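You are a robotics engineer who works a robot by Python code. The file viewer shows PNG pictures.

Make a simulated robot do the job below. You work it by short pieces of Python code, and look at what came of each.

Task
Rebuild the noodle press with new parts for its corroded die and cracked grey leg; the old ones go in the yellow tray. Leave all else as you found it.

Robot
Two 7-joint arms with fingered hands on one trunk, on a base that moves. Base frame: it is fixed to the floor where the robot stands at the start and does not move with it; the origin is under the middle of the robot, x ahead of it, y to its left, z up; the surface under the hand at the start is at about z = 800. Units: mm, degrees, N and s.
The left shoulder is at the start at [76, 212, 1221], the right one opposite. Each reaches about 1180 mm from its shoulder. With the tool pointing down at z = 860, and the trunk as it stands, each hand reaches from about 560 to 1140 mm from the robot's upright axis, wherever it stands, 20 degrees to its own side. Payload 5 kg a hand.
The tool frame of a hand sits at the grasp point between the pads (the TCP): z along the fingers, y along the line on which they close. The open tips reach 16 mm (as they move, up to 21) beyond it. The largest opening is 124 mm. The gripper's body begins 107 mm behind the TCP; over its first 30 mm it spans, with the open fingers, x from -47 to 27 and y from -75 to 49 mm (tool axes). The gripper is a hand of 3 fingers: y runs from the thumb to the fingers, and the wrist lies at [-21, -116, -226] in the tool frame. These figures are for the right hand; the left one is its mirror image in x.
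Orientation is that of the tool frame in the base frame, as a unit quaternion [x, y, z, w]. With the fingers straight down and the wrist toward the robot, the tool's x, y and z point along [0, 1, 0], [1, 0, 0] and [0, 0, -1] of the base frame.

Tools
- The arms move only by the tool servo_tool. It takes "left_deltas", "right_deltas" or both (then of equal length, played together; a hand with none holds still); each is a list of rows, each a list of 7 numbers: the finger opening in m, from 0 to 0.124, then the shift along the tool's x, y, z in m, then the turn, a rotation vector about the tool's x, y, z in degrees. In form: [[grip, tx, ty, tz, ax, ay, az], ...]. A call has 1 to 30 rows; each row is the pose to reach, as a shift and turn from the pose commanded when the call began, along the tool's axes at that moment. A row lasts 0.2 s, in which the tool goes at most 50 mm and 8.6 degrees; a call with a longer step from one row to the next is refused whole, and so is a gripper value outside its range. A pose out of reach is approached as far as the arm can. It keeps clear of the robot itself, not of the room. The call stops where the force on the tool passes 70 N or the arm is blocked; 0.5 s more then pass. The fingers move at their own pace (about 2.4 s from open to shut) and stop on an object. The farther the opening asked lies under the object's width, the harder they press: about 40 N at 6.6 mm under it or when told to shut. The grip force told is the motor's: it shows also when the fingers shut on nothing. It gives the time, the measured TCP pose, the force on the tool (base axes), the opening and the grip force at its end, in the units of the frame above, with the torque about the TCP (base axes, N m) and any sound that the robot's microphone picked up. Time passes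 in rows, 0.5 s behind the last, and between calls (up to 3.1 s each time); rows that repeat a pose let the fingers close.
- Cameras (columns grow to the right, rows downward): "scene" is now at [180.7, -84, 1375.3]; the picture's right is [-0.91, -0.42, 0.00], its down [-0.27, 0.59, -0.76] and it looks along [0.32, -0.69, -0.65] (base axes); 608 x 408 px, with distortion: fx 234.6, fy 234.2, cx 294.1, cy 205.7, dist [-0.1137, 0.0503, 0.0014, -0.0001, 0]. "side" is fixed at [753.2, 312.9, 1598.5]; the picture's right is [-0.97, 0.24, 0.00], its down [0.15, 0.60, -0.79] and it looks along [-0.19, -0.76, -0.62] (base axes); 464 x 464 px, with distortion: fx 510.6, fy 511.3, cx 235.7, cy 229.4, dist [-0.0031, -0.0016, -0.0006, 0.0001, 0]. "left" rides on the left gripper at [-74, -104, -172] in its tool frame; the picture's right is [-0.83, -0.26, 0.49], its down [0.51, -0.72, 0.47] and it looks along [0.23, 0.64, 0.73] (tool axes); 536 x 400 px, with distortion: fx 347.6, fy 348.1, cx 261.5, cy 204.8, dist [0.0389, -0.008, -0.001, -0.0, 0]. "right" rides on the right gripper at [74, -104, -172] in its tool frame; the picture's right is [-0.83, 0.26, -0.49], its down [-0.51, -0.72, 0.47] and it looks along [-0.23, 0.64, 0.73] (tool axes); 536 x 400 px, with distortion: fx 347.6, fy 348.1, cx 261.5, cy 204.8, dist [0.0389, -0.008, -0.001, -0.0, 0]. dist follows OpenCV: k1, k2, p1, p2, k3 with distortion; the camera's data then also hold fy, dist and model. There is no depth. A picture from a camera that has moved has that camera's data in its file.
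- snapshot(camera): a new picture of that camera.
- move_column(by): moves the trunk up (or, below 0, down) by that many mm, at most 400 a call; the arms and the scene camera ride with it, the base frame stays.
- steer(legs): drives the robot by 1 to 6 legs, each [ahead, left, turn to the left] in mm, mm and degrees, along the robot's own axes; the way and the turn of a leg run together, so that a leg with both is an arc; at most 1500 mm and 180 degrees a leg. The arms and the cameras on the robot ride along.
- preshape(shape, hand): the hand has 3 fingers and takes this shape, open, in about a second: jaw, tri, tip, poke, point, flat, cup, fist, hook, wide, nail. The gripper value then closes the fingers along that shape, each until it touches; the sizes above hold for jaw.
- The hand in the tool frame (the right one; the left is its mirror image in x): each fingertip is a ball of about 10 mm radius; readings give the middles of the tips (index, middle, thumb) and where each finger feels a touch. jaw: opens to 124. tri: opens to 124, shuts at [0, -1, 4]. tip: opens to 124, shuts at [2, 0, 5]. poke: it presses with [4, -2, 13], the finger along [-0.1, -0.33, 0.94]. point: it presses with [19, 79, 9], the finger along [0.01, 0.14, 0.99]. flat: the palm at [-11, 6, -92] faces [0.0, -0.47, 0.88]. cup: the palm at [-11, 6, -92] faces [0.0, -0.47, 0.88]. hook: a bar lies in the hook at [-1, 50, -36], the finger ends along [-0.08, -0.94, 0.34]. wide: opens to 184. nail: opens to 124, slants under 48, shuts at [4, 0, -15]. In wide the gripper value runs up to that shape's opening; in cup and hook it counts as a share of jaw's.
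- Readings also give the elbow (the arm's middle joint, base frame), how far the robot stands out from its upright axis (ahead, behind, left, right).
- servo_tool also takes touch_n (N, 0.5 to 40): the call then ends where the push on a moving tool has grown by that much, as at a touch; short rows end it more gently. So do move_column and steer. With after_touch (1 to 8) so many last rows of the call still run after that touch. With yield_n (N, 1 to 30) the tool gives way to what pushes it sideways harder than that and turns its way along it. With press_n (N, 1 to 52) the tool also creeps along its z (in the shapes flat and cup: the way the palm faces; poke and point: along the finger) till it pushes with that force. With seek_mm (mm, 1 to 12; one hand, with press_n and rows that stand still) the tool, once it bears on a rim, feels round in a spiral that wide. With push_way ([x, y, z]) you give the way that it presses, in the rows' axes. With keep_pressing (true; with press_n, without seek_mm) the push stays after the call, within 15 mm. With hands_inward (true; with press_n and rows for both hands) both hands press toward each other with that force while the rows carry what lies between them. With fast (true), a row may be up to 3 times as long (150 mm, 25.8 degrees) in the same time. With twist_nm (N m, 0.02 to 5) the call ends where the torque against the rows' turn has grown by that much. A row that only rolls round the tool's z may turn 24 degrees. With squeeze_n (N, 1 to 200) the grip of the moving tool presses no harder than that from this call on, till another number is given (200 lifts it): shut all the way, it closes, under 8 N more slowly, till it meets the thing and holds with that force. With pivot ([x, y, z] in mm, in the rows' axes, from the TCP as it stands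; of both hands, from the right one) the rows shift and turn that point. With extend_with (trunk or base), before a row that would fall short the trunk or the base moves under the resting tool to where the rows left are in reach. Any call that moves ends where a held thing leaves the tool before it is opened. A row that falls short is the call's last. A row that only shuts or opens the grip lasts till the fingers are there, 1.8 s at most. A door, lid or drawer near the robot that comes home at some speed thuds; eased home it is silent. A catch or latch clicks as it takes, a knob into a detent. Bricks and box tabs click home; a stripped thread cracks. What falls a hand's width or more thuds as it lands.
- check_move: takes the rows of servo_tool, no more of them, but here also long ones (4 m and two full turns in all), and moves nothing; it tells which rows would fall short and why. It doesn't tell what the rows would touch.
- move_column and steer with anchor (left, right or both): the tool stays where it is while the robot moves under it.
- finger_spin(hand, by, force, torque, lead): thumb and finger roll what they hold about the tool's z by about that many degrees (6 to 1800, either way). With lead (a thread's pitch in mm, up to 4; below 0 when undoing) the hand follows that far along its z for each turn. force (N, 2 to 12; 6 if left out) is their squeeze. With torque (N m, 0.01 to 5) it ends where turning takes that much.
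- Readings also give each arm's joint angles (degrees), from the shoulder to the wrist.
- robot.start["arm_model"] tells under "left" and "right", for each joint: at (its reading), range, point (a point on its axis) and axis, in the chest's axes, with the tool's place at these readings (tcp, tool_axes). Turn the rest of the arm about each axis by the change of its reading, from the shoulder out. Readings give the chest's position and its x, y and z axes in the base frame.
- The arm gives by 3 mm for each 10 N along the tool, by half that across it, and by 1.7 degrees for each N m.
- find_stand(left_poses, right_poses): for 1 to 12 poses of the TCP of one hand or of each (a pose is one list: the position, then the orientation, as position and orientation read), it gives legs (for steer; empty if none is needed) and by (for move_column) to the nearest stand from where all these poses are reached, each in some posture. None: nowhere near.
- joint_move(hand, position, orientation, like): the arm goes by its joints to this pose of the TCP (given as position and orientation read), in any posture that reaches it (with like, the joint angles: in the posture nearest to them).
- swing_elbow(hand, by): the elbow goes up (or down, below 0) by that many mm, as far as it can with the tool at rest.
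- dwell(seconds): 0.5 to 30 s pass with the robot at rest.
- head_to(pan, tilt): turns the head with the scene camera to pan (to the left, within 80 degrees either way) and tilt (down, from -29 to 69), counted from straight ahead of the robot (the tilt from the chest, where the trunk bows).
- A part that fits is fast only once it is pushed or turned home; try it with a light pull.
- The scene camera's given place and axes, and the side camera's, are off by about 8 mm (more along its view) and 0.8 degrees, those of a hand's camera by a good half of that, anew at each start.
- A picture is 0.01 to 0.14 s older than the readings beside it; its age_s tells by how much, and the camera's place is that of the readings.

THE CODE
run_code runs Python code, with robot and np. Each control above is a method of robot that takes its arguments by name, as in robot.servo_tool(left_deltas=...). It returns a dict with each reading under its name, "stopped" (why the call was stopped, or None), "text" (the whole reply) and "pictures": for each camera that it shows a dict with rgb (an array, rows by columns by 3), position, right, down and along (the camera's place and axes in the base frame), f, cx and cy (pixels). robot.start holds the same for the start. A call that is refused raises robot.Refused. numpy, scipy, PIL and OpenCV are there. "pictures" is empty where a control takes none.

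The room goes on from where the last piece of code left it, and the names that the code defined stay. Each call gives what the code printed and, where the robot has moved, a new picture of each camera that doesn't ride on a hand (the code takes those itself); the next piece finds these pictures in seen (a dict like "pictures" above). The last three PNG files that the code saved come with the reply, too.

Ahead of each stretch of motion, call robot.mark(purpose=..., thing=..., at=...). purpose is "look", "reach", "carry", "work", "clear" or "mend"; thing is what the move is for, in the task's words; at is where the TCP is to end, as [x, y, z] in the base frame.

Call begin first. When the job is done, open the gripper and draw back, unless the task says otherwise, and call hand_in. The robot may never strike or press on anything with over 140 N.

Request:
begin()

```text
The code runs in /workdir/runs/start0.
time_s: 0.0
left_position: [828.8, -57.4, 1028.7]
left_orientation: [0.708, 0.707, 0.001, 0.0]
left_wrist_force: [-0.4, 0.3, 0.5]
left_wrist_torque: [-0.01, 0.01, 0.02]
left_finger_gap: 123.6
left_grasp_force: 0.1
left_shape: jaw
left_fingertips: [[-9.2, 70.5, 3.8], [16.3, 70.7, 4.2], [0.3, -72.8, 1.7]]
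left_joint angles: [87.5, 7.8, -41.5, 92.9, 20.6, -104.1, 43.1]
left_elbow: [498.6, 252.6, 996.5]
right_position: [465.9, -512.7, 1037.7]
right_orientation: [0.707, 0.708, 0.0, 0.0]
right_wrist_force: [0.0, -1.0, -1.3]
right_wrist_torque: [-0.04, -0.01, 0.01]
right_finger_gap: 123.6
right_grasp_force: 0.1
right_shape: jaw
right_fingertips: [[9.3, 70.5, 4.2], [-15.3, 71.8, 4.9], [0.7, -72.3, 2.3]]
right_joint angles: [33.8, 145.3, -42.7, 134.1, 30.0, 0.2, 97.2]
right_elbow: [69.1, -504.8, 1602.0]
trunk travel left (down, up): [-416.0, 147.0]
robot x, y, heading: [3.8, -1.8, -0.2]
stands out: [926.0, 265.0, 337.0, 614.0]
chest position: [57.2, 0.6, 1229.8]
chest axes: [[0.8782, 0.0, -0.4783], [0.0, 1.0, 0.0], [0.4783, 0.0, 0.8782]]
head pan, tilt: [-65.1, 40.6]
at 0 s; pictures: scene, side
```

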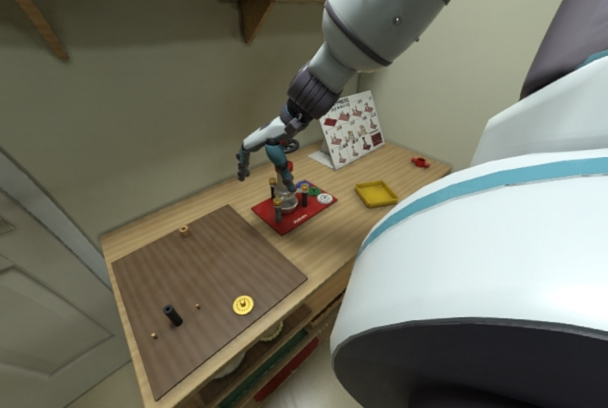

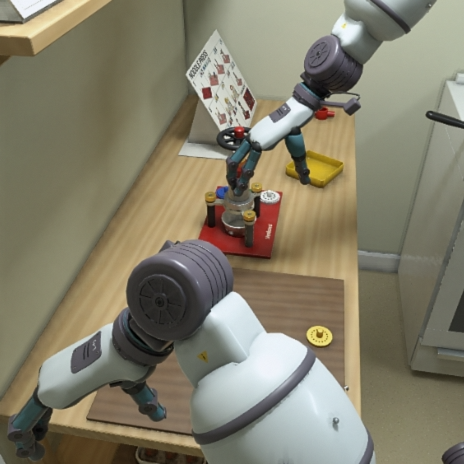

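```python
import cv2, json
from PIL import Image
print(robot.start.keys())
for k,v in robot.start.items():
    if k not in('pictures','text'): print(k,v)
P={}
for c in ['scene','side','left','right']:
    r=robot.snapshot(camera=c)
    P[c]=r['pictures'][c]
    print(c,{k:v for k,v in P[c].items() if k!='rgb'})
def save(img,name,s=2,box=None):
    im=img if box is None else img[box[1]:box[3],box[0]:box[2]]
    im=cv2.resize(np.ascontiguousarray(im),None,fx=s,fy=s,interpolation=cv2.INTER_CUBIC)
    Image.fromarray(im).save(name)
save(P['left']['rgb'],'l.png',2)
save(P['right']['rgb'],'r.png',2)
save(P['side']['rgb'],'s.png',4,(150,10,400,280))
```

```text
dict_keys(['stopped', 'text', 'time_s', 'left_position', 'left_orientation', 'left_wrist_force', 'left_wrist_torque', 'left_finger_gap', 'left_grasp_force', 'left_shape', 'left_fingertips', 'left_joint angles', 'left_elbow', 'right_position', 'right_orientation', 'right_wrist_force', 'right_wrist_torque', 'right_finger_gap', 'right_grasp_force', 'right_shape', 'right_fingertips', 'right_joint angles', 'right_elbow', 'trunk travel left (down, up)', 'robot x, y, heading', 'stands out', 'chest position', 'chest axes', 'head pan, tilt', 'pictures', 'arm_model'])
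stopped None
time_s 0.0
left_position [828.8, -57.4, 1028.7]
left_orientation [0.708, 0.707, 0.001, 0.0]
left_wrist_force [-0.4, 0.3, 0.5]
left_wrist_torque [-0.01, 0.01, 0.02]
left_finger_gap 123.6
left_grasp_force 0.1
left_shape jaw
left_fingertips [[-9.2, 70.5, 3.8], [16.3, 70.7, 4.2], [0.3, -72.8, 1.7]]
left_joint angles [87.5, 7.8, -41.5, 92.9, 20.6, -104.1, 43.1]
left_elbow [498.6, 252.6, 996.5]
right_position [465.9, -512.7, 1037.7]
right_orientation [0.707, 0.708, 0.0, 0.0]
right_wrist_force [0.0, -1.0, -1.3]
right_wrist_torque [-0.04, -0.01, 0.01]
right_finger_gap 123.6
right_grasp_force 0.1
right_shape jaw
right_fingertips [[9.3, 70.5, 4.2], [-15.3, 71.8, 4.9], [0.7, -72.3, 2.3]]
right_joint angles [33.8, 145.3, -42.7, 134.1, 30.0, 0.2, 97.2]
right_elbow [69.1, -504.8, 1602.0]
trunk travel left (down, up) [-416.0, 147.0]
robot x, y, heading [3.8, -1.8, -0.2]
stands out [926.0, 265.0, 337.0, 614.0]
chest position [57.2, 0.6, 1229.8]
chest axes [[0.8782, 0.0, -0.4783], [0.0, 1.0, 0.0], [0.4783, 0.0, 0.8782]]
head pan, tilt [-65.1, 40.6]
arm_model {'left': {'at': [87.5, 7.77, -41.52, 92.94, 20.62, -104.09, 43.12], 'range': [[-66.0, 170.0], [-23.0, 147.0], [-147.0, 147.0], [2.0, 144.0], [-164.0, 164.0], [-115.0, 115.0], [-172.0, 172.0]], 'point': [[20.0, 127.9, 0.0], [20.0, 211.7, 0.0], [162.1, 231.1, -6.2], [497.9, 252.8, 6.1], [543.7, 162.8, 111.2], [565.1, -36.3, 335.0], [615.2, -36.3, 312.3]], 'axis': [[0.0, -1.0, 0.0], [0.0436, 0.0, 0.9991], [-0.9899, -0.1352, 0.0432], [0.0722, -0.7418, -0.6667], [-0.0712, 0.6629, -0.7453], [-0.2827, -0.73, -0.6223], [-0.9105, 0.0, 0.4136]], 'slides': [False, False, False, False, False, False, False], 'tcp': [774.6, -57.7, 192.3], 'tool_axes': [[0.0, 1.0, 0.0], [0.8782, 0.0, 0.4782], [0.4782, 0.0, -0.8782]]}, 'right': {'at': [33.79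, 145.32, -42.67, 134.14, 30.02, 0.21, 97.22], 'range': [[-66.0, 170.0], [-23.0, 147.0], [-147.0, 147.0], [2.0, 144.0], [-164.0, 164.0], [-115.0, 115.0], [-172.0, 172.0]], 'point': [[20.0, -128.0, 0.0], [20.0, -211.7, 0.0], [-45.7, -293.4, 98.1], [-169.2, -503.9, 330.1], [-31.6, -533.1, 291.7], [242.0, -534.2, 167.8], [292.0, -534.2, 145.1]], 'axis': [[0.0, -1.0, 0.0], [-0.8311, 0.0, -0.5562], [-0.4574, -0.5689, 0.6835], [0.3307, 0.6046, 0.7246], [0.9109, -0.0039, -0.4125], [0.4097, 0.1251, 0.9036], [0.9108, -0.0002, -0.413]], 'slides': [False, False, False, False, False, False, False], 'tcp': [451.6, -512.9, 25.3], 'tool_axes': [[0.0005, 1.0, 0.0005], [0.8779, -0.0007, 0.4788], [0.4788, 0.0002, -0.8779]]}}
scene {'position': array([ 180.7,  -84. , 1375.3]), 'right': array([-0.9072, -0.4207,  0.    ]), 'down': array([-0.2737,  0.5901, -0.7595]), 'along': array([ 0.3195, -0.689 , -0.6505]), 'f': 234.6, 'cx': 294.1, 'cy': 205.7, 'fy': 234.2, 'dist': array([-1.137e-01,  5.030e-02,  1.400e-03, -1.000e-04,  0.000e+00]), 'model': 'radial', 'age_s': 0.031}
side {'position': array([ 753.2,  312.9, 1598.5]), 'right': array([-0.9703,  0.2418,  0.    ]), 'down': array([ 0.1495,  0.6   , -0.7859]), 'along': array([-0.19  , -0.7626, -0.6184]), 'f': 510.6, 'cx': 235.7, 'cy': 229.4, 'fy': 511.3, 'dist': array([-0.0031, -0.0016, -0.0006,  0.0001,  0.    ]), 'model': 'radial', 'age_s': 0.032}
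left {'position': array([ 725.8, -131.2, 1201.1]), 'right': array([-0.262 , -0.8303, -0.4918]), 'down': array([-0.7218,  0.5069, -0.4712]), 'along': array([ 0.6405,  0.2314, -0.7322]), 'f': 347.6, 'cx': 261.5, 'cy': 204.8, 'fy': 348.1, 'dist': array([ 0.0389, -0.008 , -0.001 , -0.    ,  0.    ]), 'model': 'radial', 'age_s': 0.027}
right {'position': array([ 363.9, -439. , 1208.5]), 'right': array([ 0.261 , -0.8297,  0.4935]), 'down': array([-0.7211, -0.5074, -0.4717]), 'along': array([ 0.6419, -0.2327, -0.7307]), 'f': 347.6, 'cx': 261.5, 'cy': 204.8, 'fy': 348.1, 'dist': array([ 0.0389, -0.008 , -0.001 , -0.    ,  0.    ]), 'model': 'radial', 'age_s': 0.029}
at 0 s; pictures: l.png, r.png, s.png
```

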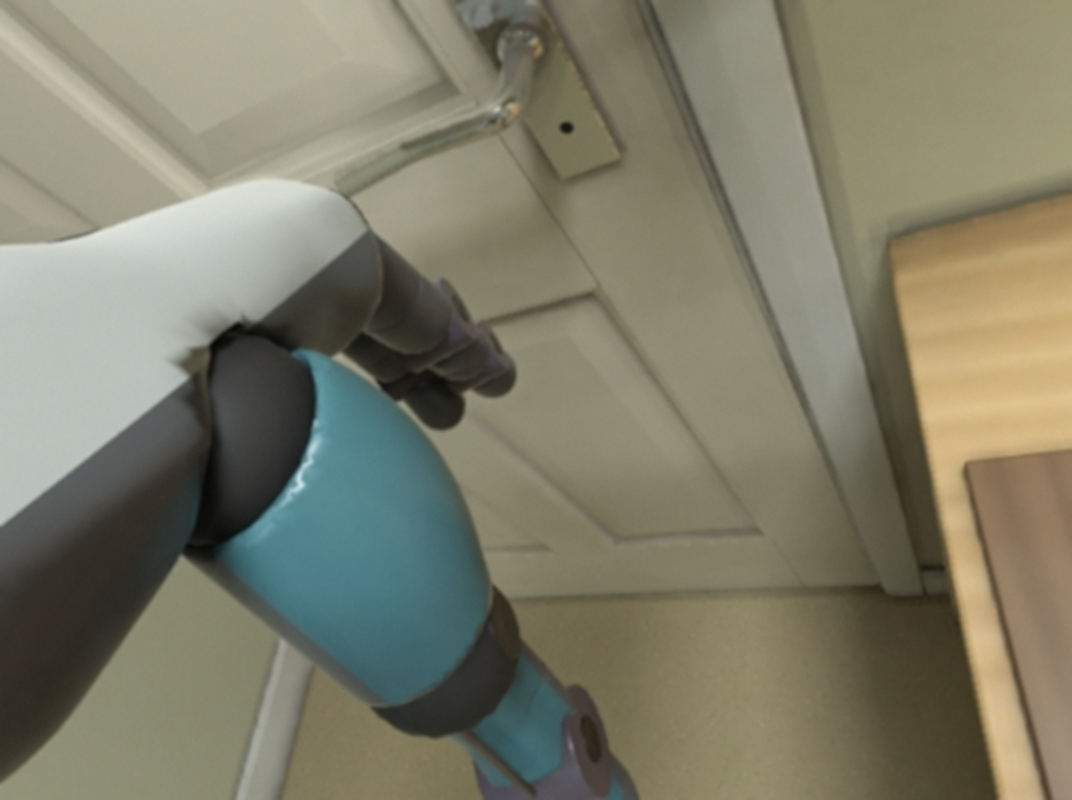

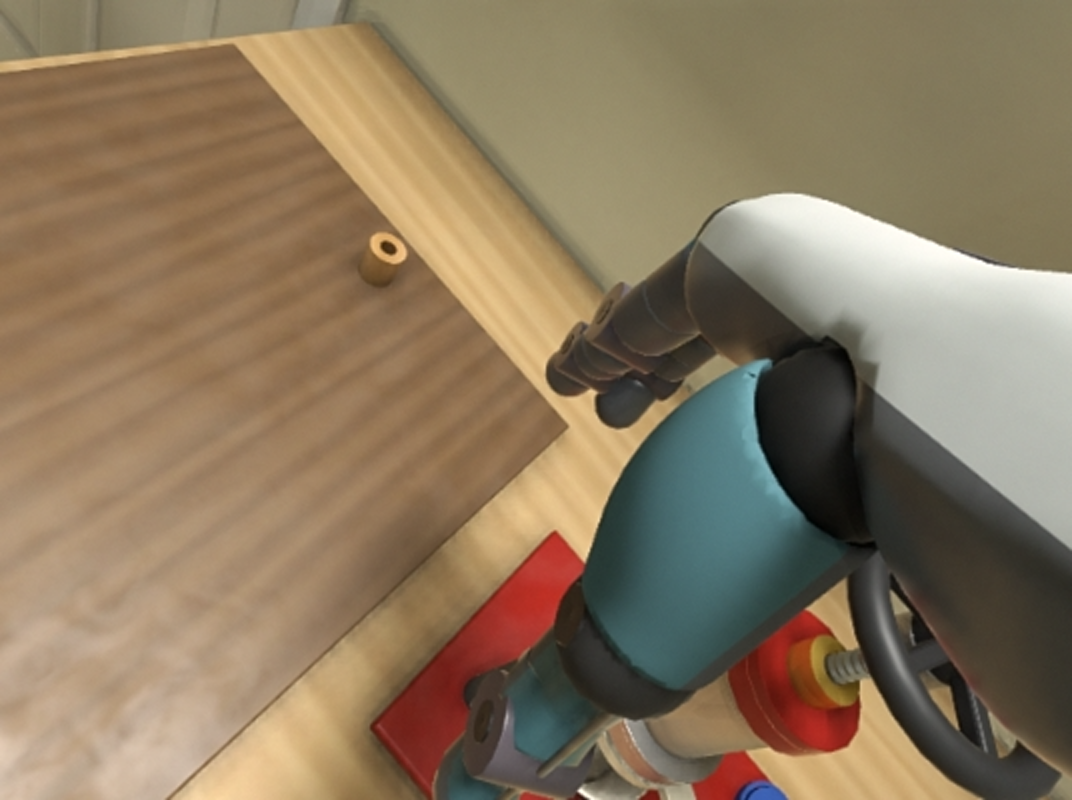

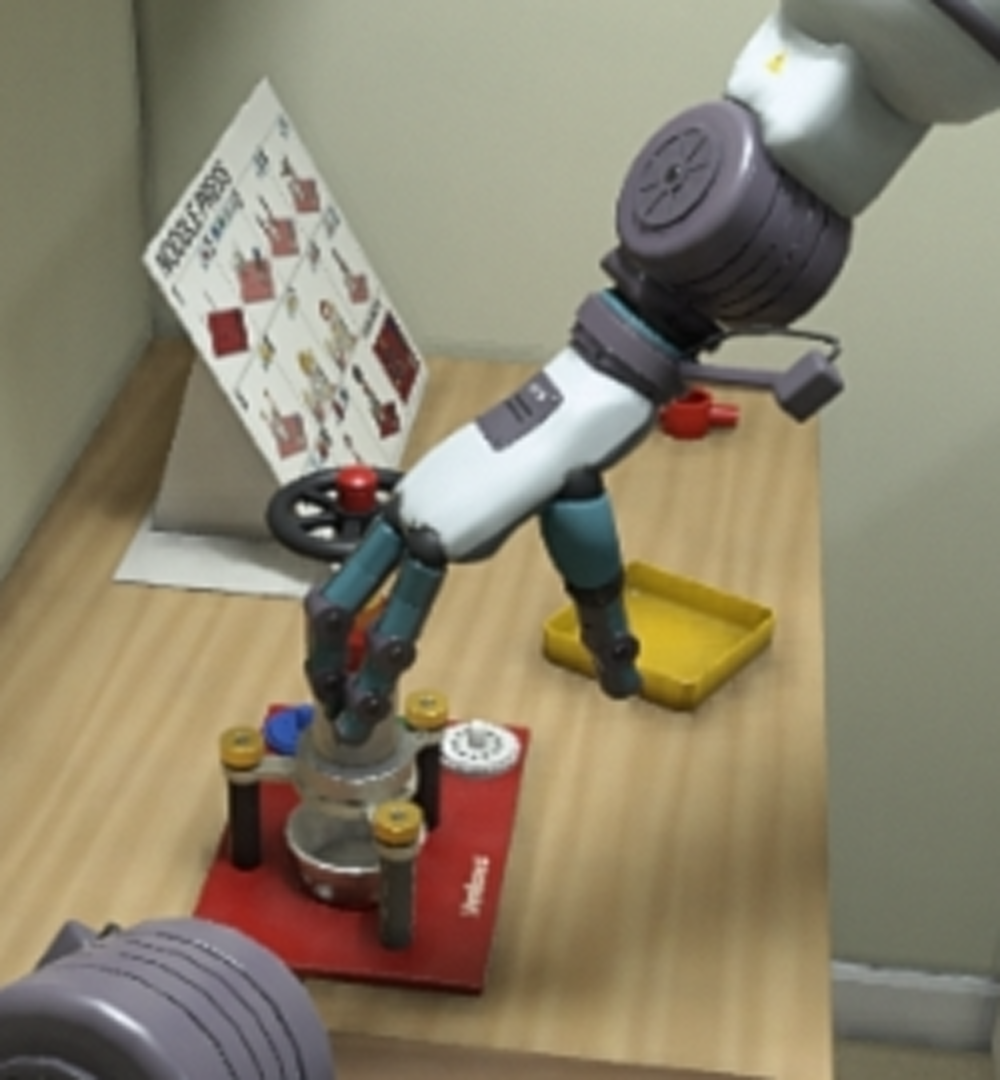

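```python
save(P['scene']['rgb'],'a.png',6,(230,70,440,250))
save(P['scene']['rgb'],'b.png',5,(90,190,330,408))
save(P['side']['rgb'],'c.png',3,(0,180,464,464))
def ray(p,u,v):
    K=np.array([[p['f'],0,p['cx']],[0,p.get('fy',p['f']),p['cy']],[0,0,1.]])
    x=cv2.undistortPointsIter(np.array([[[u,v]]],float),K,np.array(p['dist'],float),None,None,(3,100,1e-9))[0,0]
    d=x[0]*np.array(p['right'])+x[1]*np.array(p['down'])+np.array(p['along'])
    return np.array(p['position'],float),d/np.linalg.norm(d)
def onz(p,u,v,z):
    o,d=ray(p,u,v); return o+d*(z-o[2])/d[2]
def proj(p,X):
    X=np.atleast_2d(np.array(X,float))-np.array(p['position'])
    c=np.stack([X@np.array(p['right']),X@np.array(p['down']),X@np.array(p['along'])],1)
    K=np.array([[p['f'],0,p['cx']],[0,p.get('fy',p['f']),p['cy']],[0,0,1.]])
    return cv2.projectPoints(c,np.zeros(3),np.zeros(3),K,np.array(p['dist'],float))[0][:,0]
def tri(obs):
    A=np.zeros((3,3));b=np.zeros(3);R=[]
    for p,u,v in obs:
        o,d=ray(p,u,v);M=np.eye(3)-np.outer(d,d);A+=M;b+=M@o;R.append((o,M))
    X=np.linalg.solve(A,b)
    return X,[round(float(np.linalg.norm(M@(X-o))),1) for o,M in R]
np.set_printoptions(precision=1,suppress=True)
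print('new die',tri([(P['scene'],243,304),(P['side'],319,336)]))
print('white die',tri([(P['scene'],325,199),(P['side'],269.5,196.5)]))
print('tray',tri([(P['scene'],375,195),(P['side'],315,170)]))
print('red',tri([(P['scene'],420,162),(P['side'],322,113)]))
for n,(u,v) in dict(nearleft=(150,408),farleft=(99,236),farright=(385,140),nearright=(452,168),leg=(176,322),wood=(185,234),p1=(154,337),p2=(198,307),matc1=(111,264),matc2=(228,205),matc3=(307,279),matc4=(155,400)).items():
    print(n,onz(P['scene'],u,v,800))
```

```text
new die (array([ 425.5, -294.3,  793.8]), [6.9, 6.9])
white die (array([ 376.7, -803.5,  786.3]), [3.9, 3.9])
tray (array([ 195.4, -924.8,  777. ]), [0.5, 0.5])
red (array([   27.3, -1294.2,   781.7]), [5.5, 5.5])
nearleft [463.1 -29.6 800. ]
farleft [1007.2 -265.   800. ]
farright [  230.9 -1451.9   800. ]
nearright [ -122.1 -1281.7   800. ]
leg [ 541.7 -172.4  800. ]
wood [ 735.7 -405.3  800. ]
p1 [ 562.8 -122.5  800. ]
p2 [ 518.7 -227.2  800. ]
matc1 [ 856. -210.  800.]
matc2 [ 694.  -591.1  800. ]
matc3 [ 298.6 -423.7  800. ]
matc4 [464.3 -41.6 800. ]
at 0 s; pictures: a.png, b.png, c.png
```

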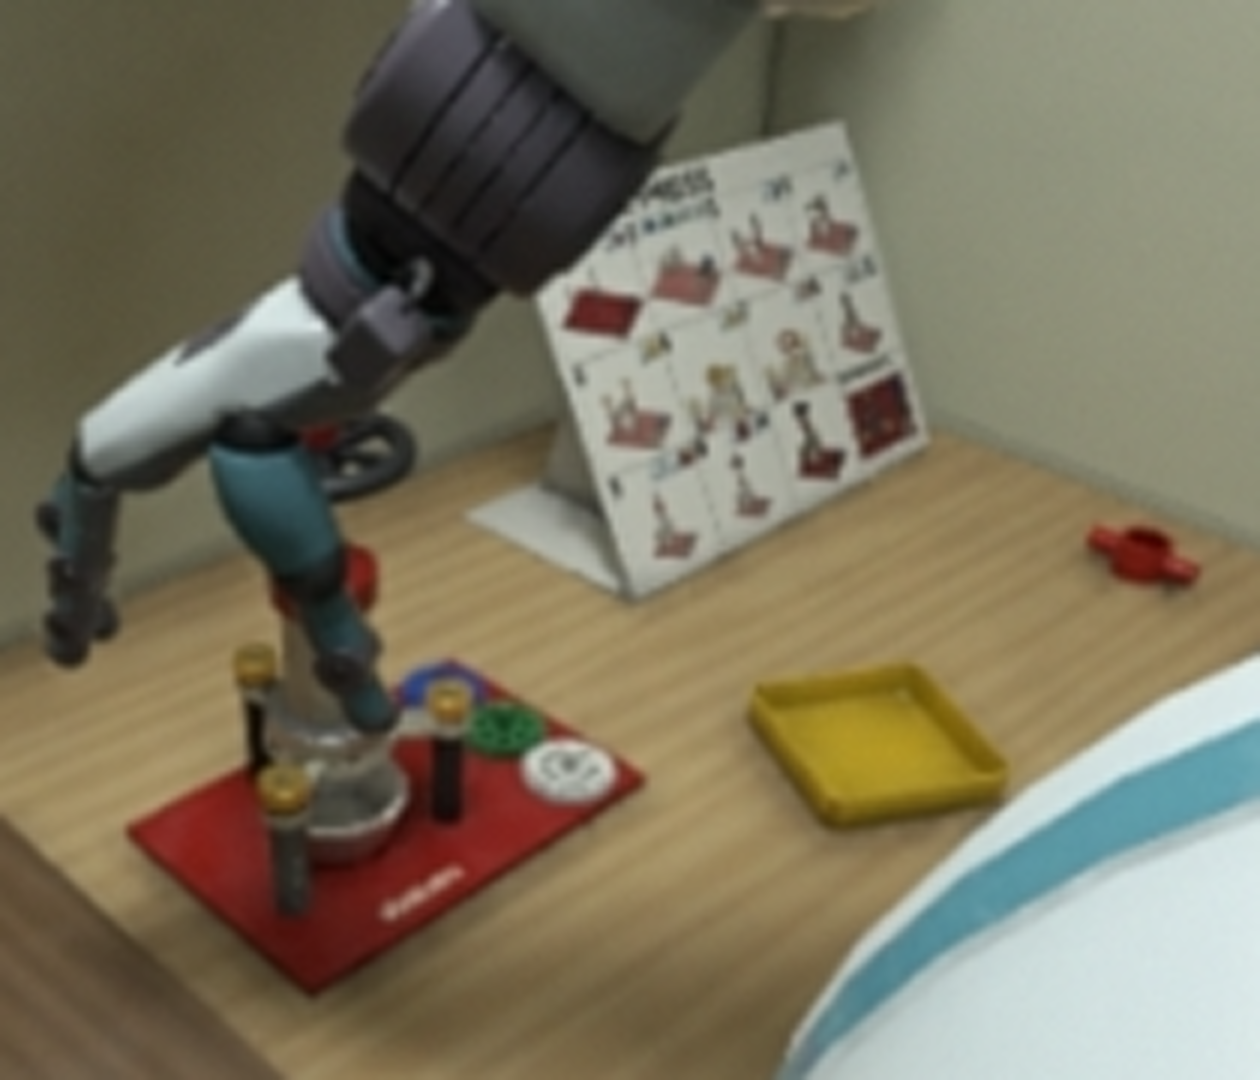

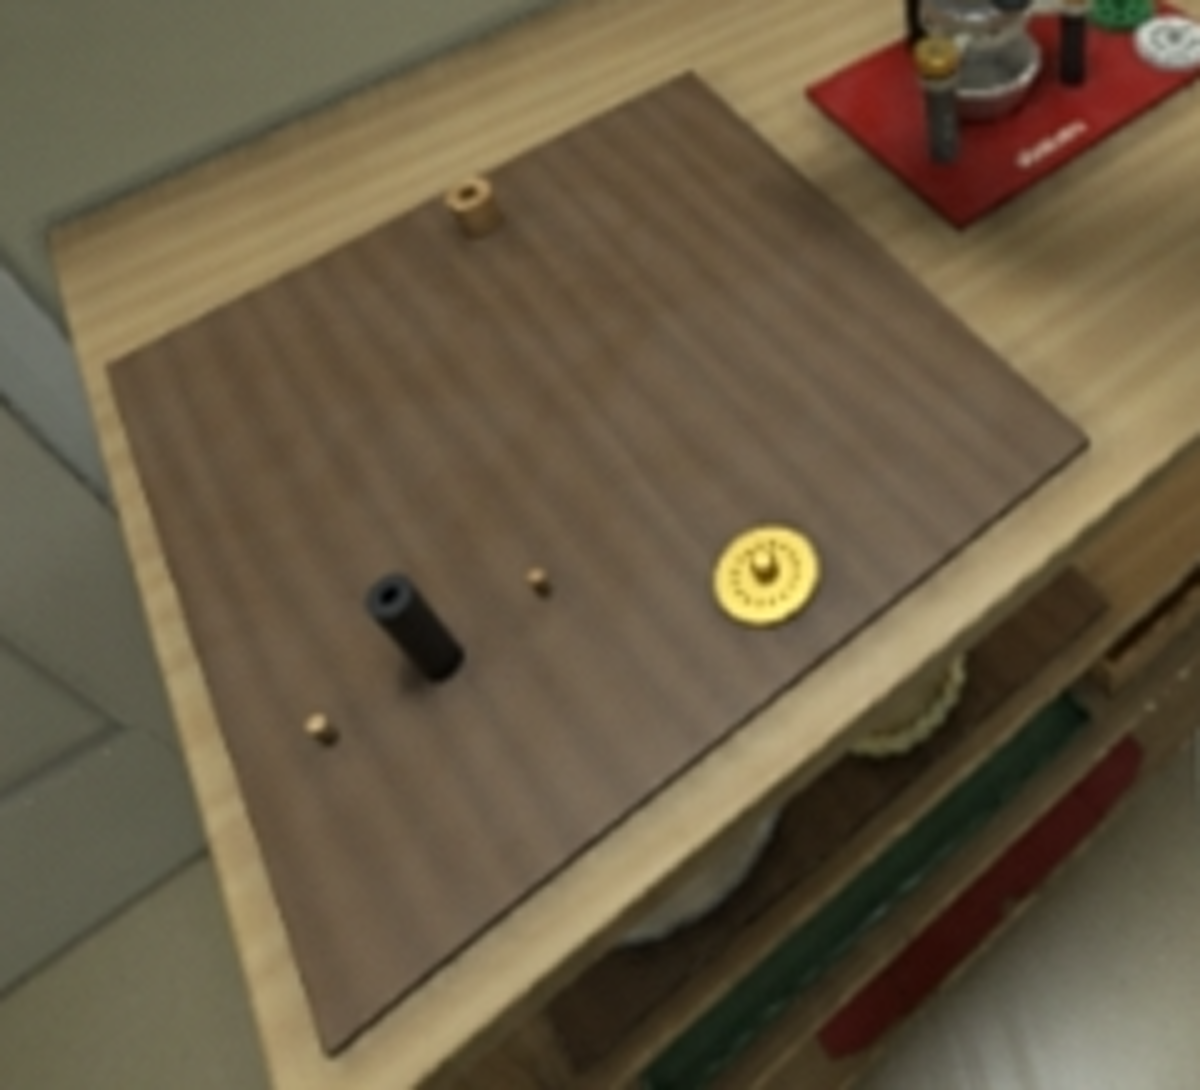

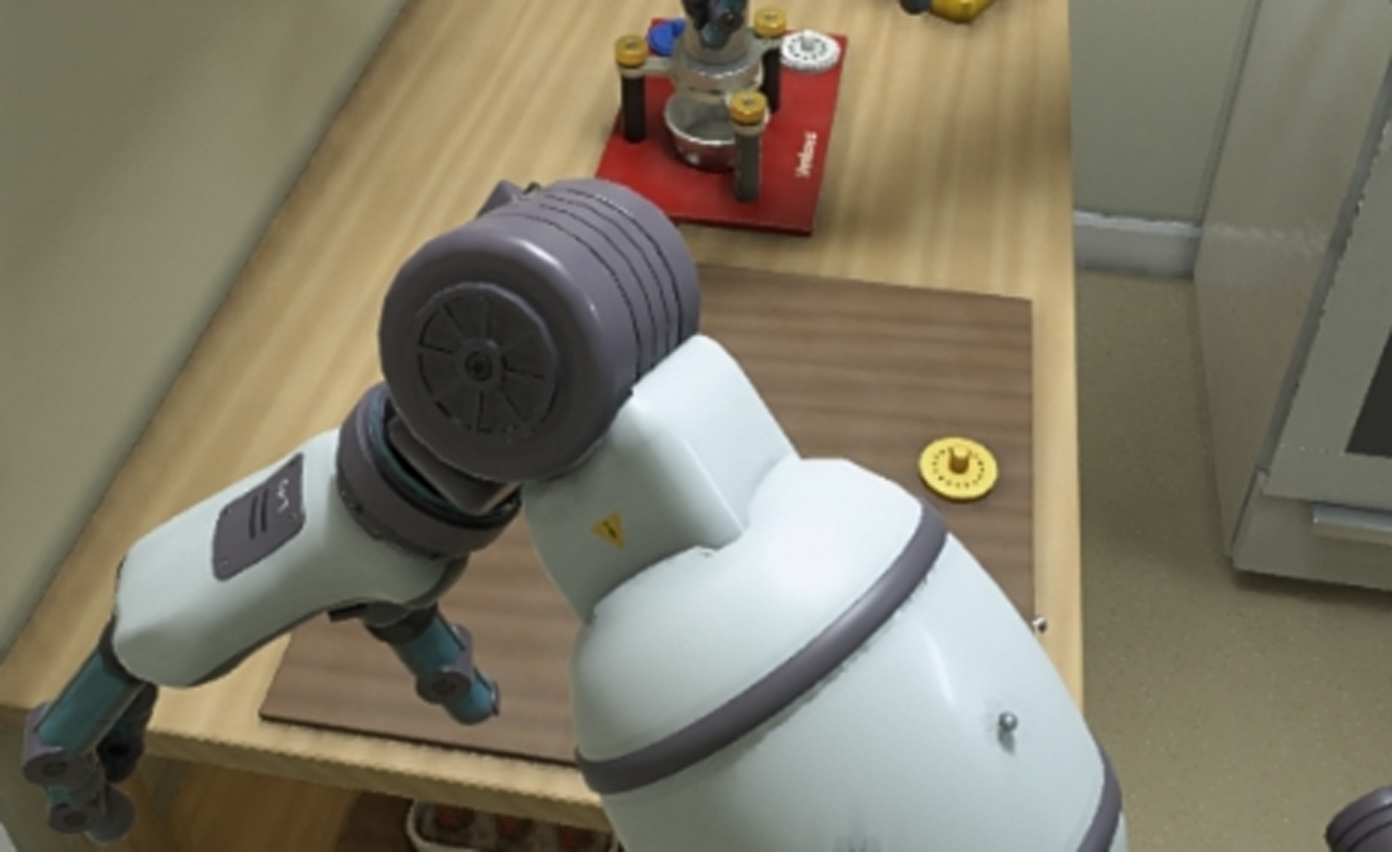

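```python
S,D=P['scene'],P['side']
print('man TR',tri([(S,370.5,90.5),(D,216,29.5)]))
print('man BR',tri([(S,384.7,143.5),(D,256.7,103)]))
print('man BL',onz(S,335.5,169.5,790))
def a(u,v): return (230+u/6-0.42,70+v/6-0.42)
def s(u,v): return (150+u/4-0.375,10+v/4-0.375)
def c(u,v): return (u/3-0.33,180+v/3-0.33)
print('nut grey',tri([(S,*a(284,783)),(D,*s(397,815))]))
print('nut back',tri([(S,*a(254,658)),(D,*s(241,742))]))
print('nut right',tri([(S,*a(449,695)),(D,*s(427,703))]))
print('base fl',tri([(S,*a(311,993)),(D,*s(482,990))]))
print('base fr',tri([(S,*a(646,778)),(D,*s(529,729))]))
print('base br',tri([(S,*a(452,657)),(D,*s(270,705))]))
print('knob',tri([(S,*a(318,430)),(D,*s(357,475))]))
print('mat fr',tri([(S,307.2,278.2),(D,*c(1031,298))]))
print('mat bl',tri([(S,111.2,263.2),(D,*c(260,715))]))
print('oven corner',onz(D,*c(1235,570),0),onz(D,*c(1195,278),0),onz(D,*c(1392,595),0),onz(D,*c(1080,270),0))
print('table edge',onz(D,*c(1083,700),790),onz(D,*c(1070,0),790), onz(D,*s(820,370),790))
save(D['rgb'],'s.png',2.5)
save(S['rgb'],'a.png',2.2)
```

```text
man TR (array([  372.5, -1499.4,  1043.1]), [4.8, 4.8])
man BR (array([  228.5, -1458.9,   769.9]), [5.1, 5.1])
man BL [  401.7 -1024.9   790. ]
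nut grey (array([ 489.1, -613.7,  883.2]), [4.5, 4.5])
nut back (array([ 562.8, -711.9,  883.8]), [2.8, 2.8])
nut right (array([ 438.5, -729.9,  881.2]), [2.8, 2.8])
base fl (array([ 448.4, -559.6,  783.9]), [5.0, 5.0])
base fr (array([ 332.4, -828.6,  779.9]), [2.5, 2.5])
base br (array([ 505.8, -901.2,  782.8]), [1.3, 1.3])
knob (array([ 496.7, -684.1, 1066. ]), [6.7, 6.7])
mat fr (array([ 306.2, -445. ,  782.4]), [7.6, 7.6])
mat bl (array([ 882.8, -223.1,  786.9]), [9.1, 9.1])
oven corner [-172.2 -672.9    0. ] [ -381.7 -1170.7     0. ] [-341.5 -592.4   -0. ] [ -219.2 -1229.8     0. ]
table edge [ 417.6 -124.7  790. ] [ 106.1 -826.5  790. ] [ -113.4 -1323.2   790. ]
at 0 s; pictures: s.png, a.png
```

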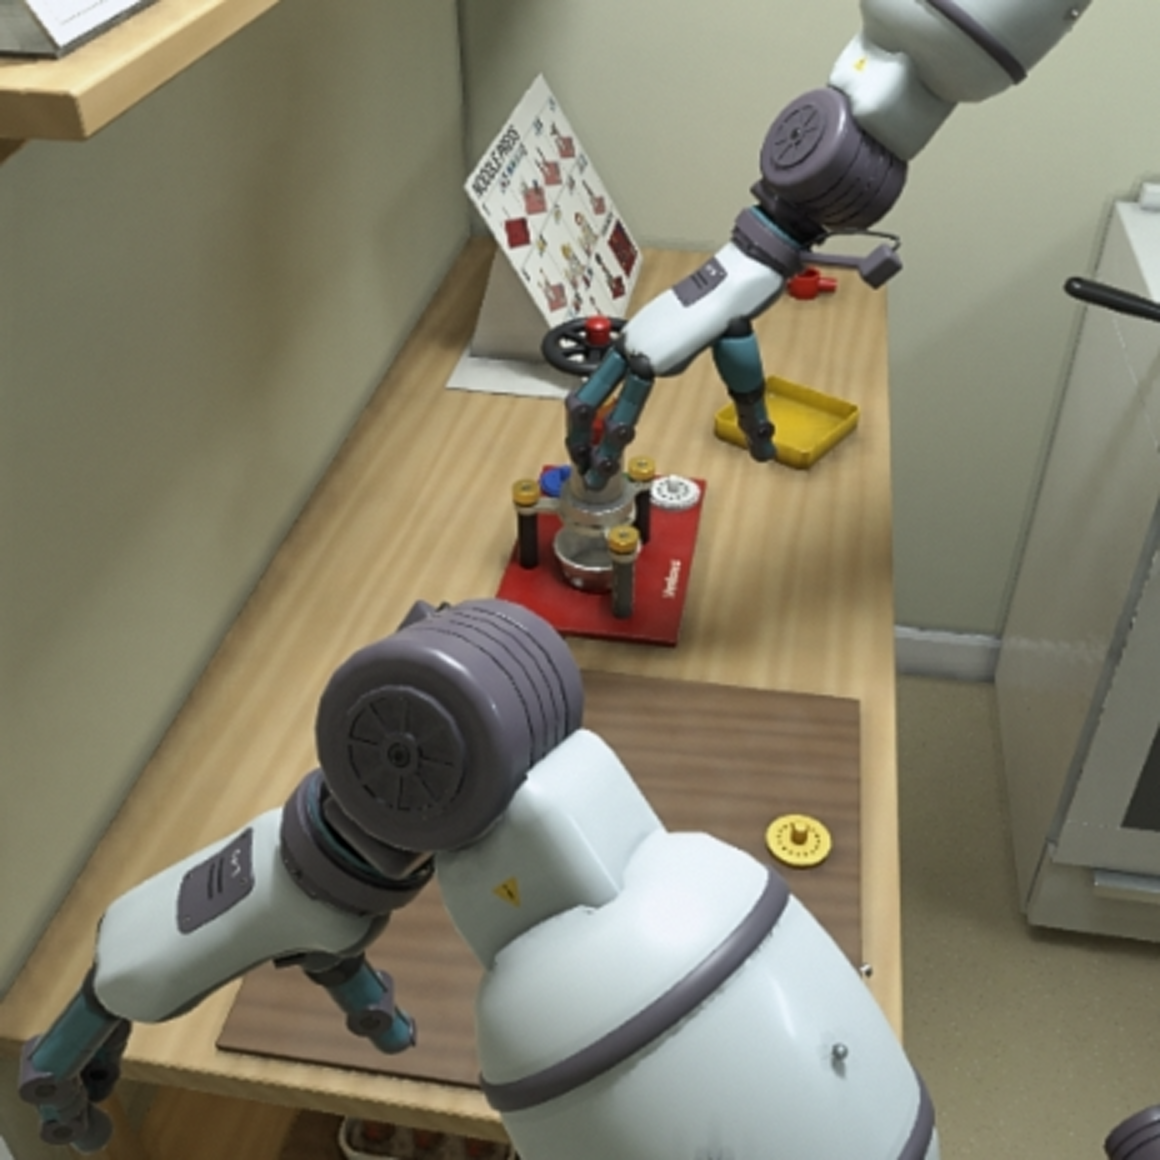

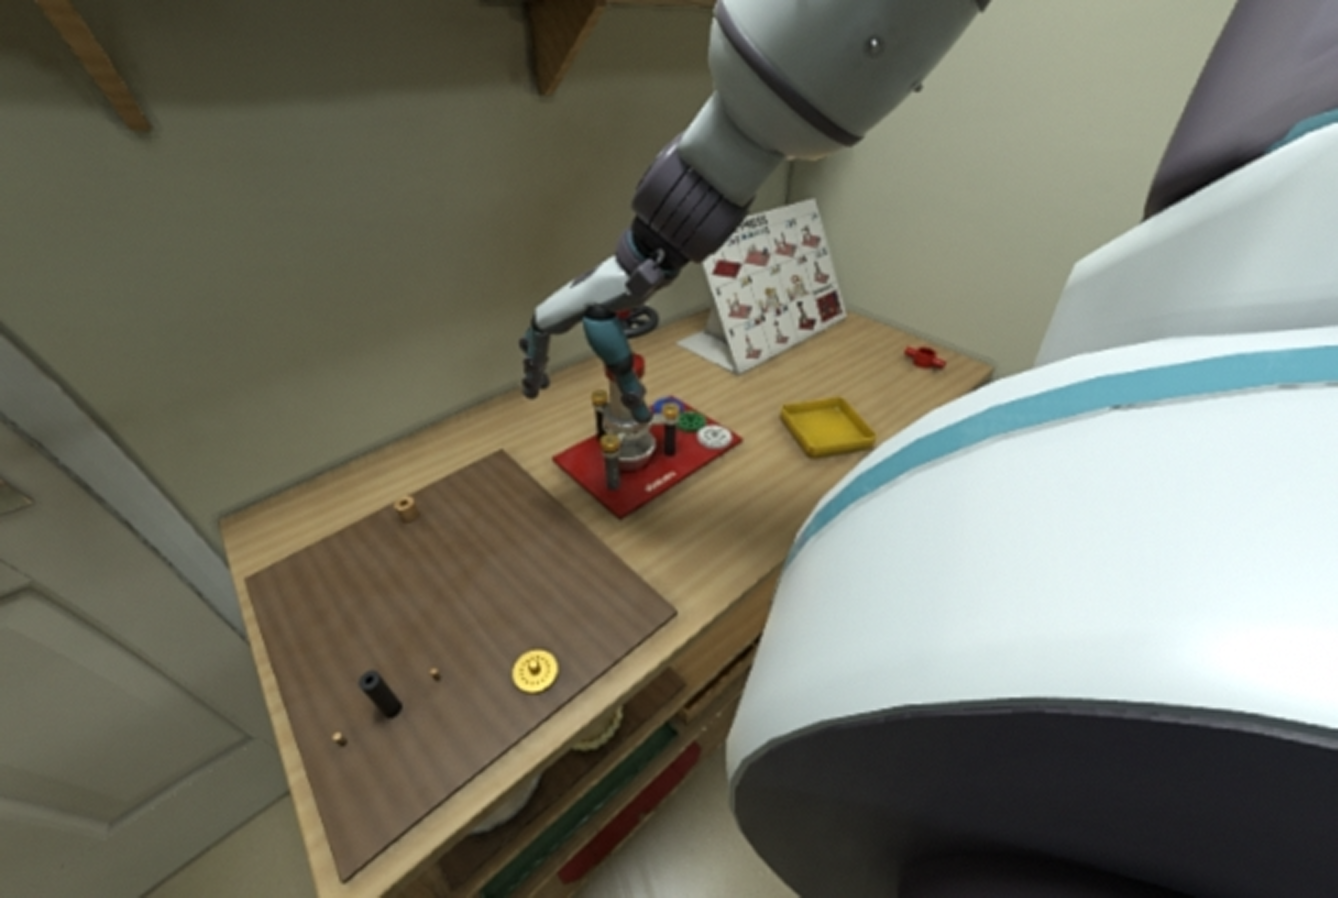

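```python
from scipy.spatial.transform import Rotation as Rot, Slerp
from scipy.optimize import least_squares
TH=np.radians(-23.9)
RT=Rot.from_euler('z',TH).as_matrix()
def B(x,y,z): return RT@np.array([x,y,z],float)      # table axes -> base
def T(p): return RT.T@np.array(p,float)
R0=np.array([[0,1,0],[1,0,0],[0,0,-1.]]).T
def down(yaw,pitch=0,roll=0):  # yaw in table axes; pitch>0 : fingers lean ahead
    return RT@Rot.from_euler('z',yaw,degrees=True).as_matrix()@Rot.from_euler('y',-pitch,degrees=True).as_matrix()@Rot.from_euler('x',roll,degrees=True).as_matrix()@R0
st={'r':robot.start}
def pose(h):
    r=st['r']; return np.array(r[h+'_position'],float),Rot.from_quat(r[h+'_orientation']).as_matrix()
def ypr(R):
    e=Rot.from_matrix(RT.T@R@R0.T).as_euler('ZYX',degrees=True); return np.array([e[0],-e[1],e[2]])
def show(r=None,hs=('right',)):
    r=r or st['r']
    if r.get('stopped'): print('STOPPED:',r['stopped'])
    for h in hs:
        p=np.array(r[h+'_position']);R=Rot.from_quat(r[h+'_orientation']).as_matrix()
        print(h,'T',T(p),'ypr',ypr(R),'F_T',T(r[h+'_wrist_force']),'tq',r[h+'_wrist_torque'],'gap',r[h+'_finger_gap'],'gf',r[h+'_grasp_force'],'q',r[h+'_joint angles'],'elbT',T(r[h+'_elbow']))
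    ex=[l for l in r['text'].split('\n') if not l.startswith(('left_position','left_orient','left_wrist_force:','left_wrist_torque:','left_finger_gap','left_grasp','left_shape','left_fingertips','left_joint','left_elbow','right_position','right_orient','right_wrist_force:','right_wrist_torque:','right_finger_gap','right_grasp','right_shape','right_fingertips','right_joint','right_elbow','trunk travel','robot x','stands out','chest ','head pan'))]
    print(' | '.join(ex))
def path(p0,Ra,g0,wps,v=40,w=7,blend=30,ease=True,n=None):
    # wps: list of (p,R,g); polyline with rounded corners, eased in and out
    ps=[p0]+[np.array(x[0],float) for x in wps];Rs=[Ra]+[x[1] for x in wps];gs=[g0]+[x[2] for x in wps]
    L=[max(np.linalg.norm(ps[i+1]-ps[i])/v,np.degrees(Rot.from_matrix(Rs[i].T@Rs[i+1]).magnitude())/w,1e-3) for i in range(len(wps))]
    s=np.r_[0,np.cumsum(L)]
    sl=Slerp(s,Rot.from_matrix(np.array(Rs)))
    ps=np.array(ps)
    def lin(t): return np.array([np.interp(t,s,ps[:,k]) for k in range(3)])
    def pos(t):
        for i in range(1,len(s)-1):
            b=min(blend/v,L[i-1]/2,L[i]/2)
            if b>1e-3 and abs(t-s[i])<b:
                u=(t-s[i]+b)/(2*b); return (1-u)**2*lin(s[i]-b)+2*u*(1-u)*ps[i]+u*u*lin(s[i]+b)
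        return lin(t)
    N=n or max(1,int(np.ceil(s[-1]+(1.5 if ease and s[-1]>1 else 0)-1e-6)))
    wt=np.ones(N)
    if ease and N>=4: wt[0]=0.55; wt[-1]=0.3; wt[-2]=0.7
    ts=np.cumsum(wt)/wt.sum()*s[-1]; ts[-1]=s[-1]
    return [(pos(t),sl(min(t,s[-1])).as_matrix(),float(np.interp(t,s,gs))) for t in ts]
def rows_of(p0,Ra,pts):
    return [[g/1000]+list(Ra.T@(p-p0)/1000)+list(np.degrees(Rot.from_matrix(Ra.T@R).as_rotvec())) for p,R,g in pts]
G={'left':124,'right':124}
def plan(h,wps,**k):
    p0,Ra=pose(h); full=[];R=Ra;g=G[h]
    for x in wps:
        R=x[1] if len(x)>1 and x[1] is not None else R
        g=x[2] if len(x)>2 and x[2] is not None else g
        full.append((x[0],R,g))
    return rows_of(p0,Ra,path(p0,Ra,G[h],full,**k))
def run(h,rows,**k):
    r=robot.servo_tool(**{h+'_deltas':[[float(x) for x in q] for q in rows]},**k); st['r']=r; G[h]=rows[-1][0]*1000
    return r
def go(h,wps,v=40,w=7,blend=30,ease=True,hold=0,n=None,quiet=False,**k):
    rows=plan(h,wps,v=v,w=w,blend=blend,ease=ease,n=n); rows+= [rows[-1]]*hold
    r=run(h,rows,**k)
    if not quiet: show(r,(h,))
    return r
def chk(h,wps,**k):
    rows=plan(h,wps,**k); r=robot.check_move(**{h+'_deltas':[[float(x) for x in q] for q in rows]}); print(len(rows),r['text']); return r
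def snap(c): 
    return robot.snapshot(camera=c)['pictures'][c]
def mark(p,t,at): robot.mark(purpose=p,thing=t,at=[float(round(x,1)) for x in at])
# camera mounts in tool axes
CAM={}
for h in('left','right'):
    p,R=pose(h);q=P[h]
    CAM[h]=dict(position=R.T@(q['position']-p),right=R.T@q['right'],down=R.T@q['down'],along=R.T@q['along'])
def vcam(h,p,R):
    q=dict(P[h]);q['position']=p+R@CAM[h]['position']
    for k in('right','down','along'): q[k]=R@CAM[h][k]
    return q
man=[B(787,-789,780),B(795,-1241,780),B(947,-1225,1045),B(940,-780,1045)]
for pt,yw,pi in [((640,-960,1060),-30,20),((620,-980,1060),-35,25),((660,-1020,1050),-35,25)]:
    q=vcam('right',B(*pt),down(yw,pi)); print(T(q['position']),proj(q,man).ravel())
print(T(pose('right')[0]),T(pose('left')[0]))
chk('right',[(B(560,-380,1150),down(15,5)),(B(640,-960,1060),down(-30,20))])
```

```text
[ 543.4 -819.  1185.6] [-108.9  320.4  265.6  307.3  315.3  136.   -46.1  -31. ]
[ 527.6 -825.1 1171.7] [-202.5  344.9  232.4  305.1  271.7  130.4 -137.3  -54.7]
[ 567.6 -865.1 1161.7] [-324.   400.4  226.8  323.7  270.1  131.1 -253.5 -103. ]
[ 633.7 -280.  1037.7] [ 781.   283.3 1028.7]
21 every row is in reach
right fingertips at the last pose, as now bent (base frame): [[243.0, -1186.0, 1079.0], [223.0, -1201.0, 1079.0], [156.0, -1082.0, 1032.0]]
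at 0 s; pictures: scene, side
```

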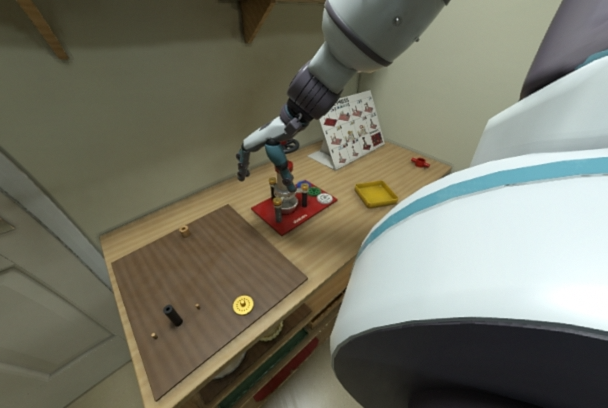

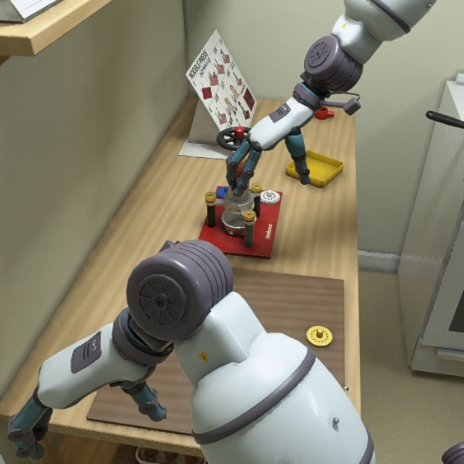

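```python
for pt,yw,pi in [((560,-600,1060),-5,15),((640,-960,1050),-5,20),((660,-980,1040),-10,25),((660,-1180,1040),-10,25)]:
    q=vcam('right',B(*pt),down(yw,pi)); print(T(q['position']),proj(q,man).ravel(),proj(q,[B(732,-425,1070),B(732,-425,790)]).ravel())
mark('look','noodle press manual',B(560,-600,1060))
go('right',[(B(545,-380,1075),down(15,5)),(B(560,-600,1060),down(-5,15))],blend=80)
I={}
I['p1']=snap('right'); save(I['p1']['rgb'],'r.png',2.5)
```

```text
[ 424.3 -514.  1198.6] [273.8 304.7 453.4 382.6 530.8 254.3 363.  144.1] [100.8  20.5  33.5 230.8]
[ 492.9 -873.  1175.6] [  8.6 266.2 318.4 379.7 404.1 203.4 131.6  27.2] [2664.  1685.3 -537.8  102.5]
[ 510.8 -878.7 1151.7] [-66.1 295.2 300.  387.7 374.  198.1  74.6  15.4] [583188.2 327236.9    759.6    235.8]
[  510.8 -1078.7  1151.7] [-391.6  207.4  177.3  352.9  268.7  133.8 -192.3 -150.3] [-7924420.8 -4339818.    306413.7    51433.1]
right T [ 576.1 -350.8 1063.9] ypr [18.   3.3  0.4] F_T [-1.2  0.5 -0.8] tq [-0.02, 0.03, -0.02] gap 123.7 gf 0.0 q [54.0, 146.9, -58.8, 137.7, -53.3, 5.6, 173.4] elbT [ 136.1 -485.5 1574.2]
time_s: 3.7 | right hand out of reach, approached as far as the arm can: row 4 (row 4: joint 2, 7 at its end (1 is at the shoulder); short by 34.0 mm and 3.0 degrees) | right joints allow a turn about the tool's z of: [0.0, -280.0]
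at 4 s; pictures: scene, side, r.png
```

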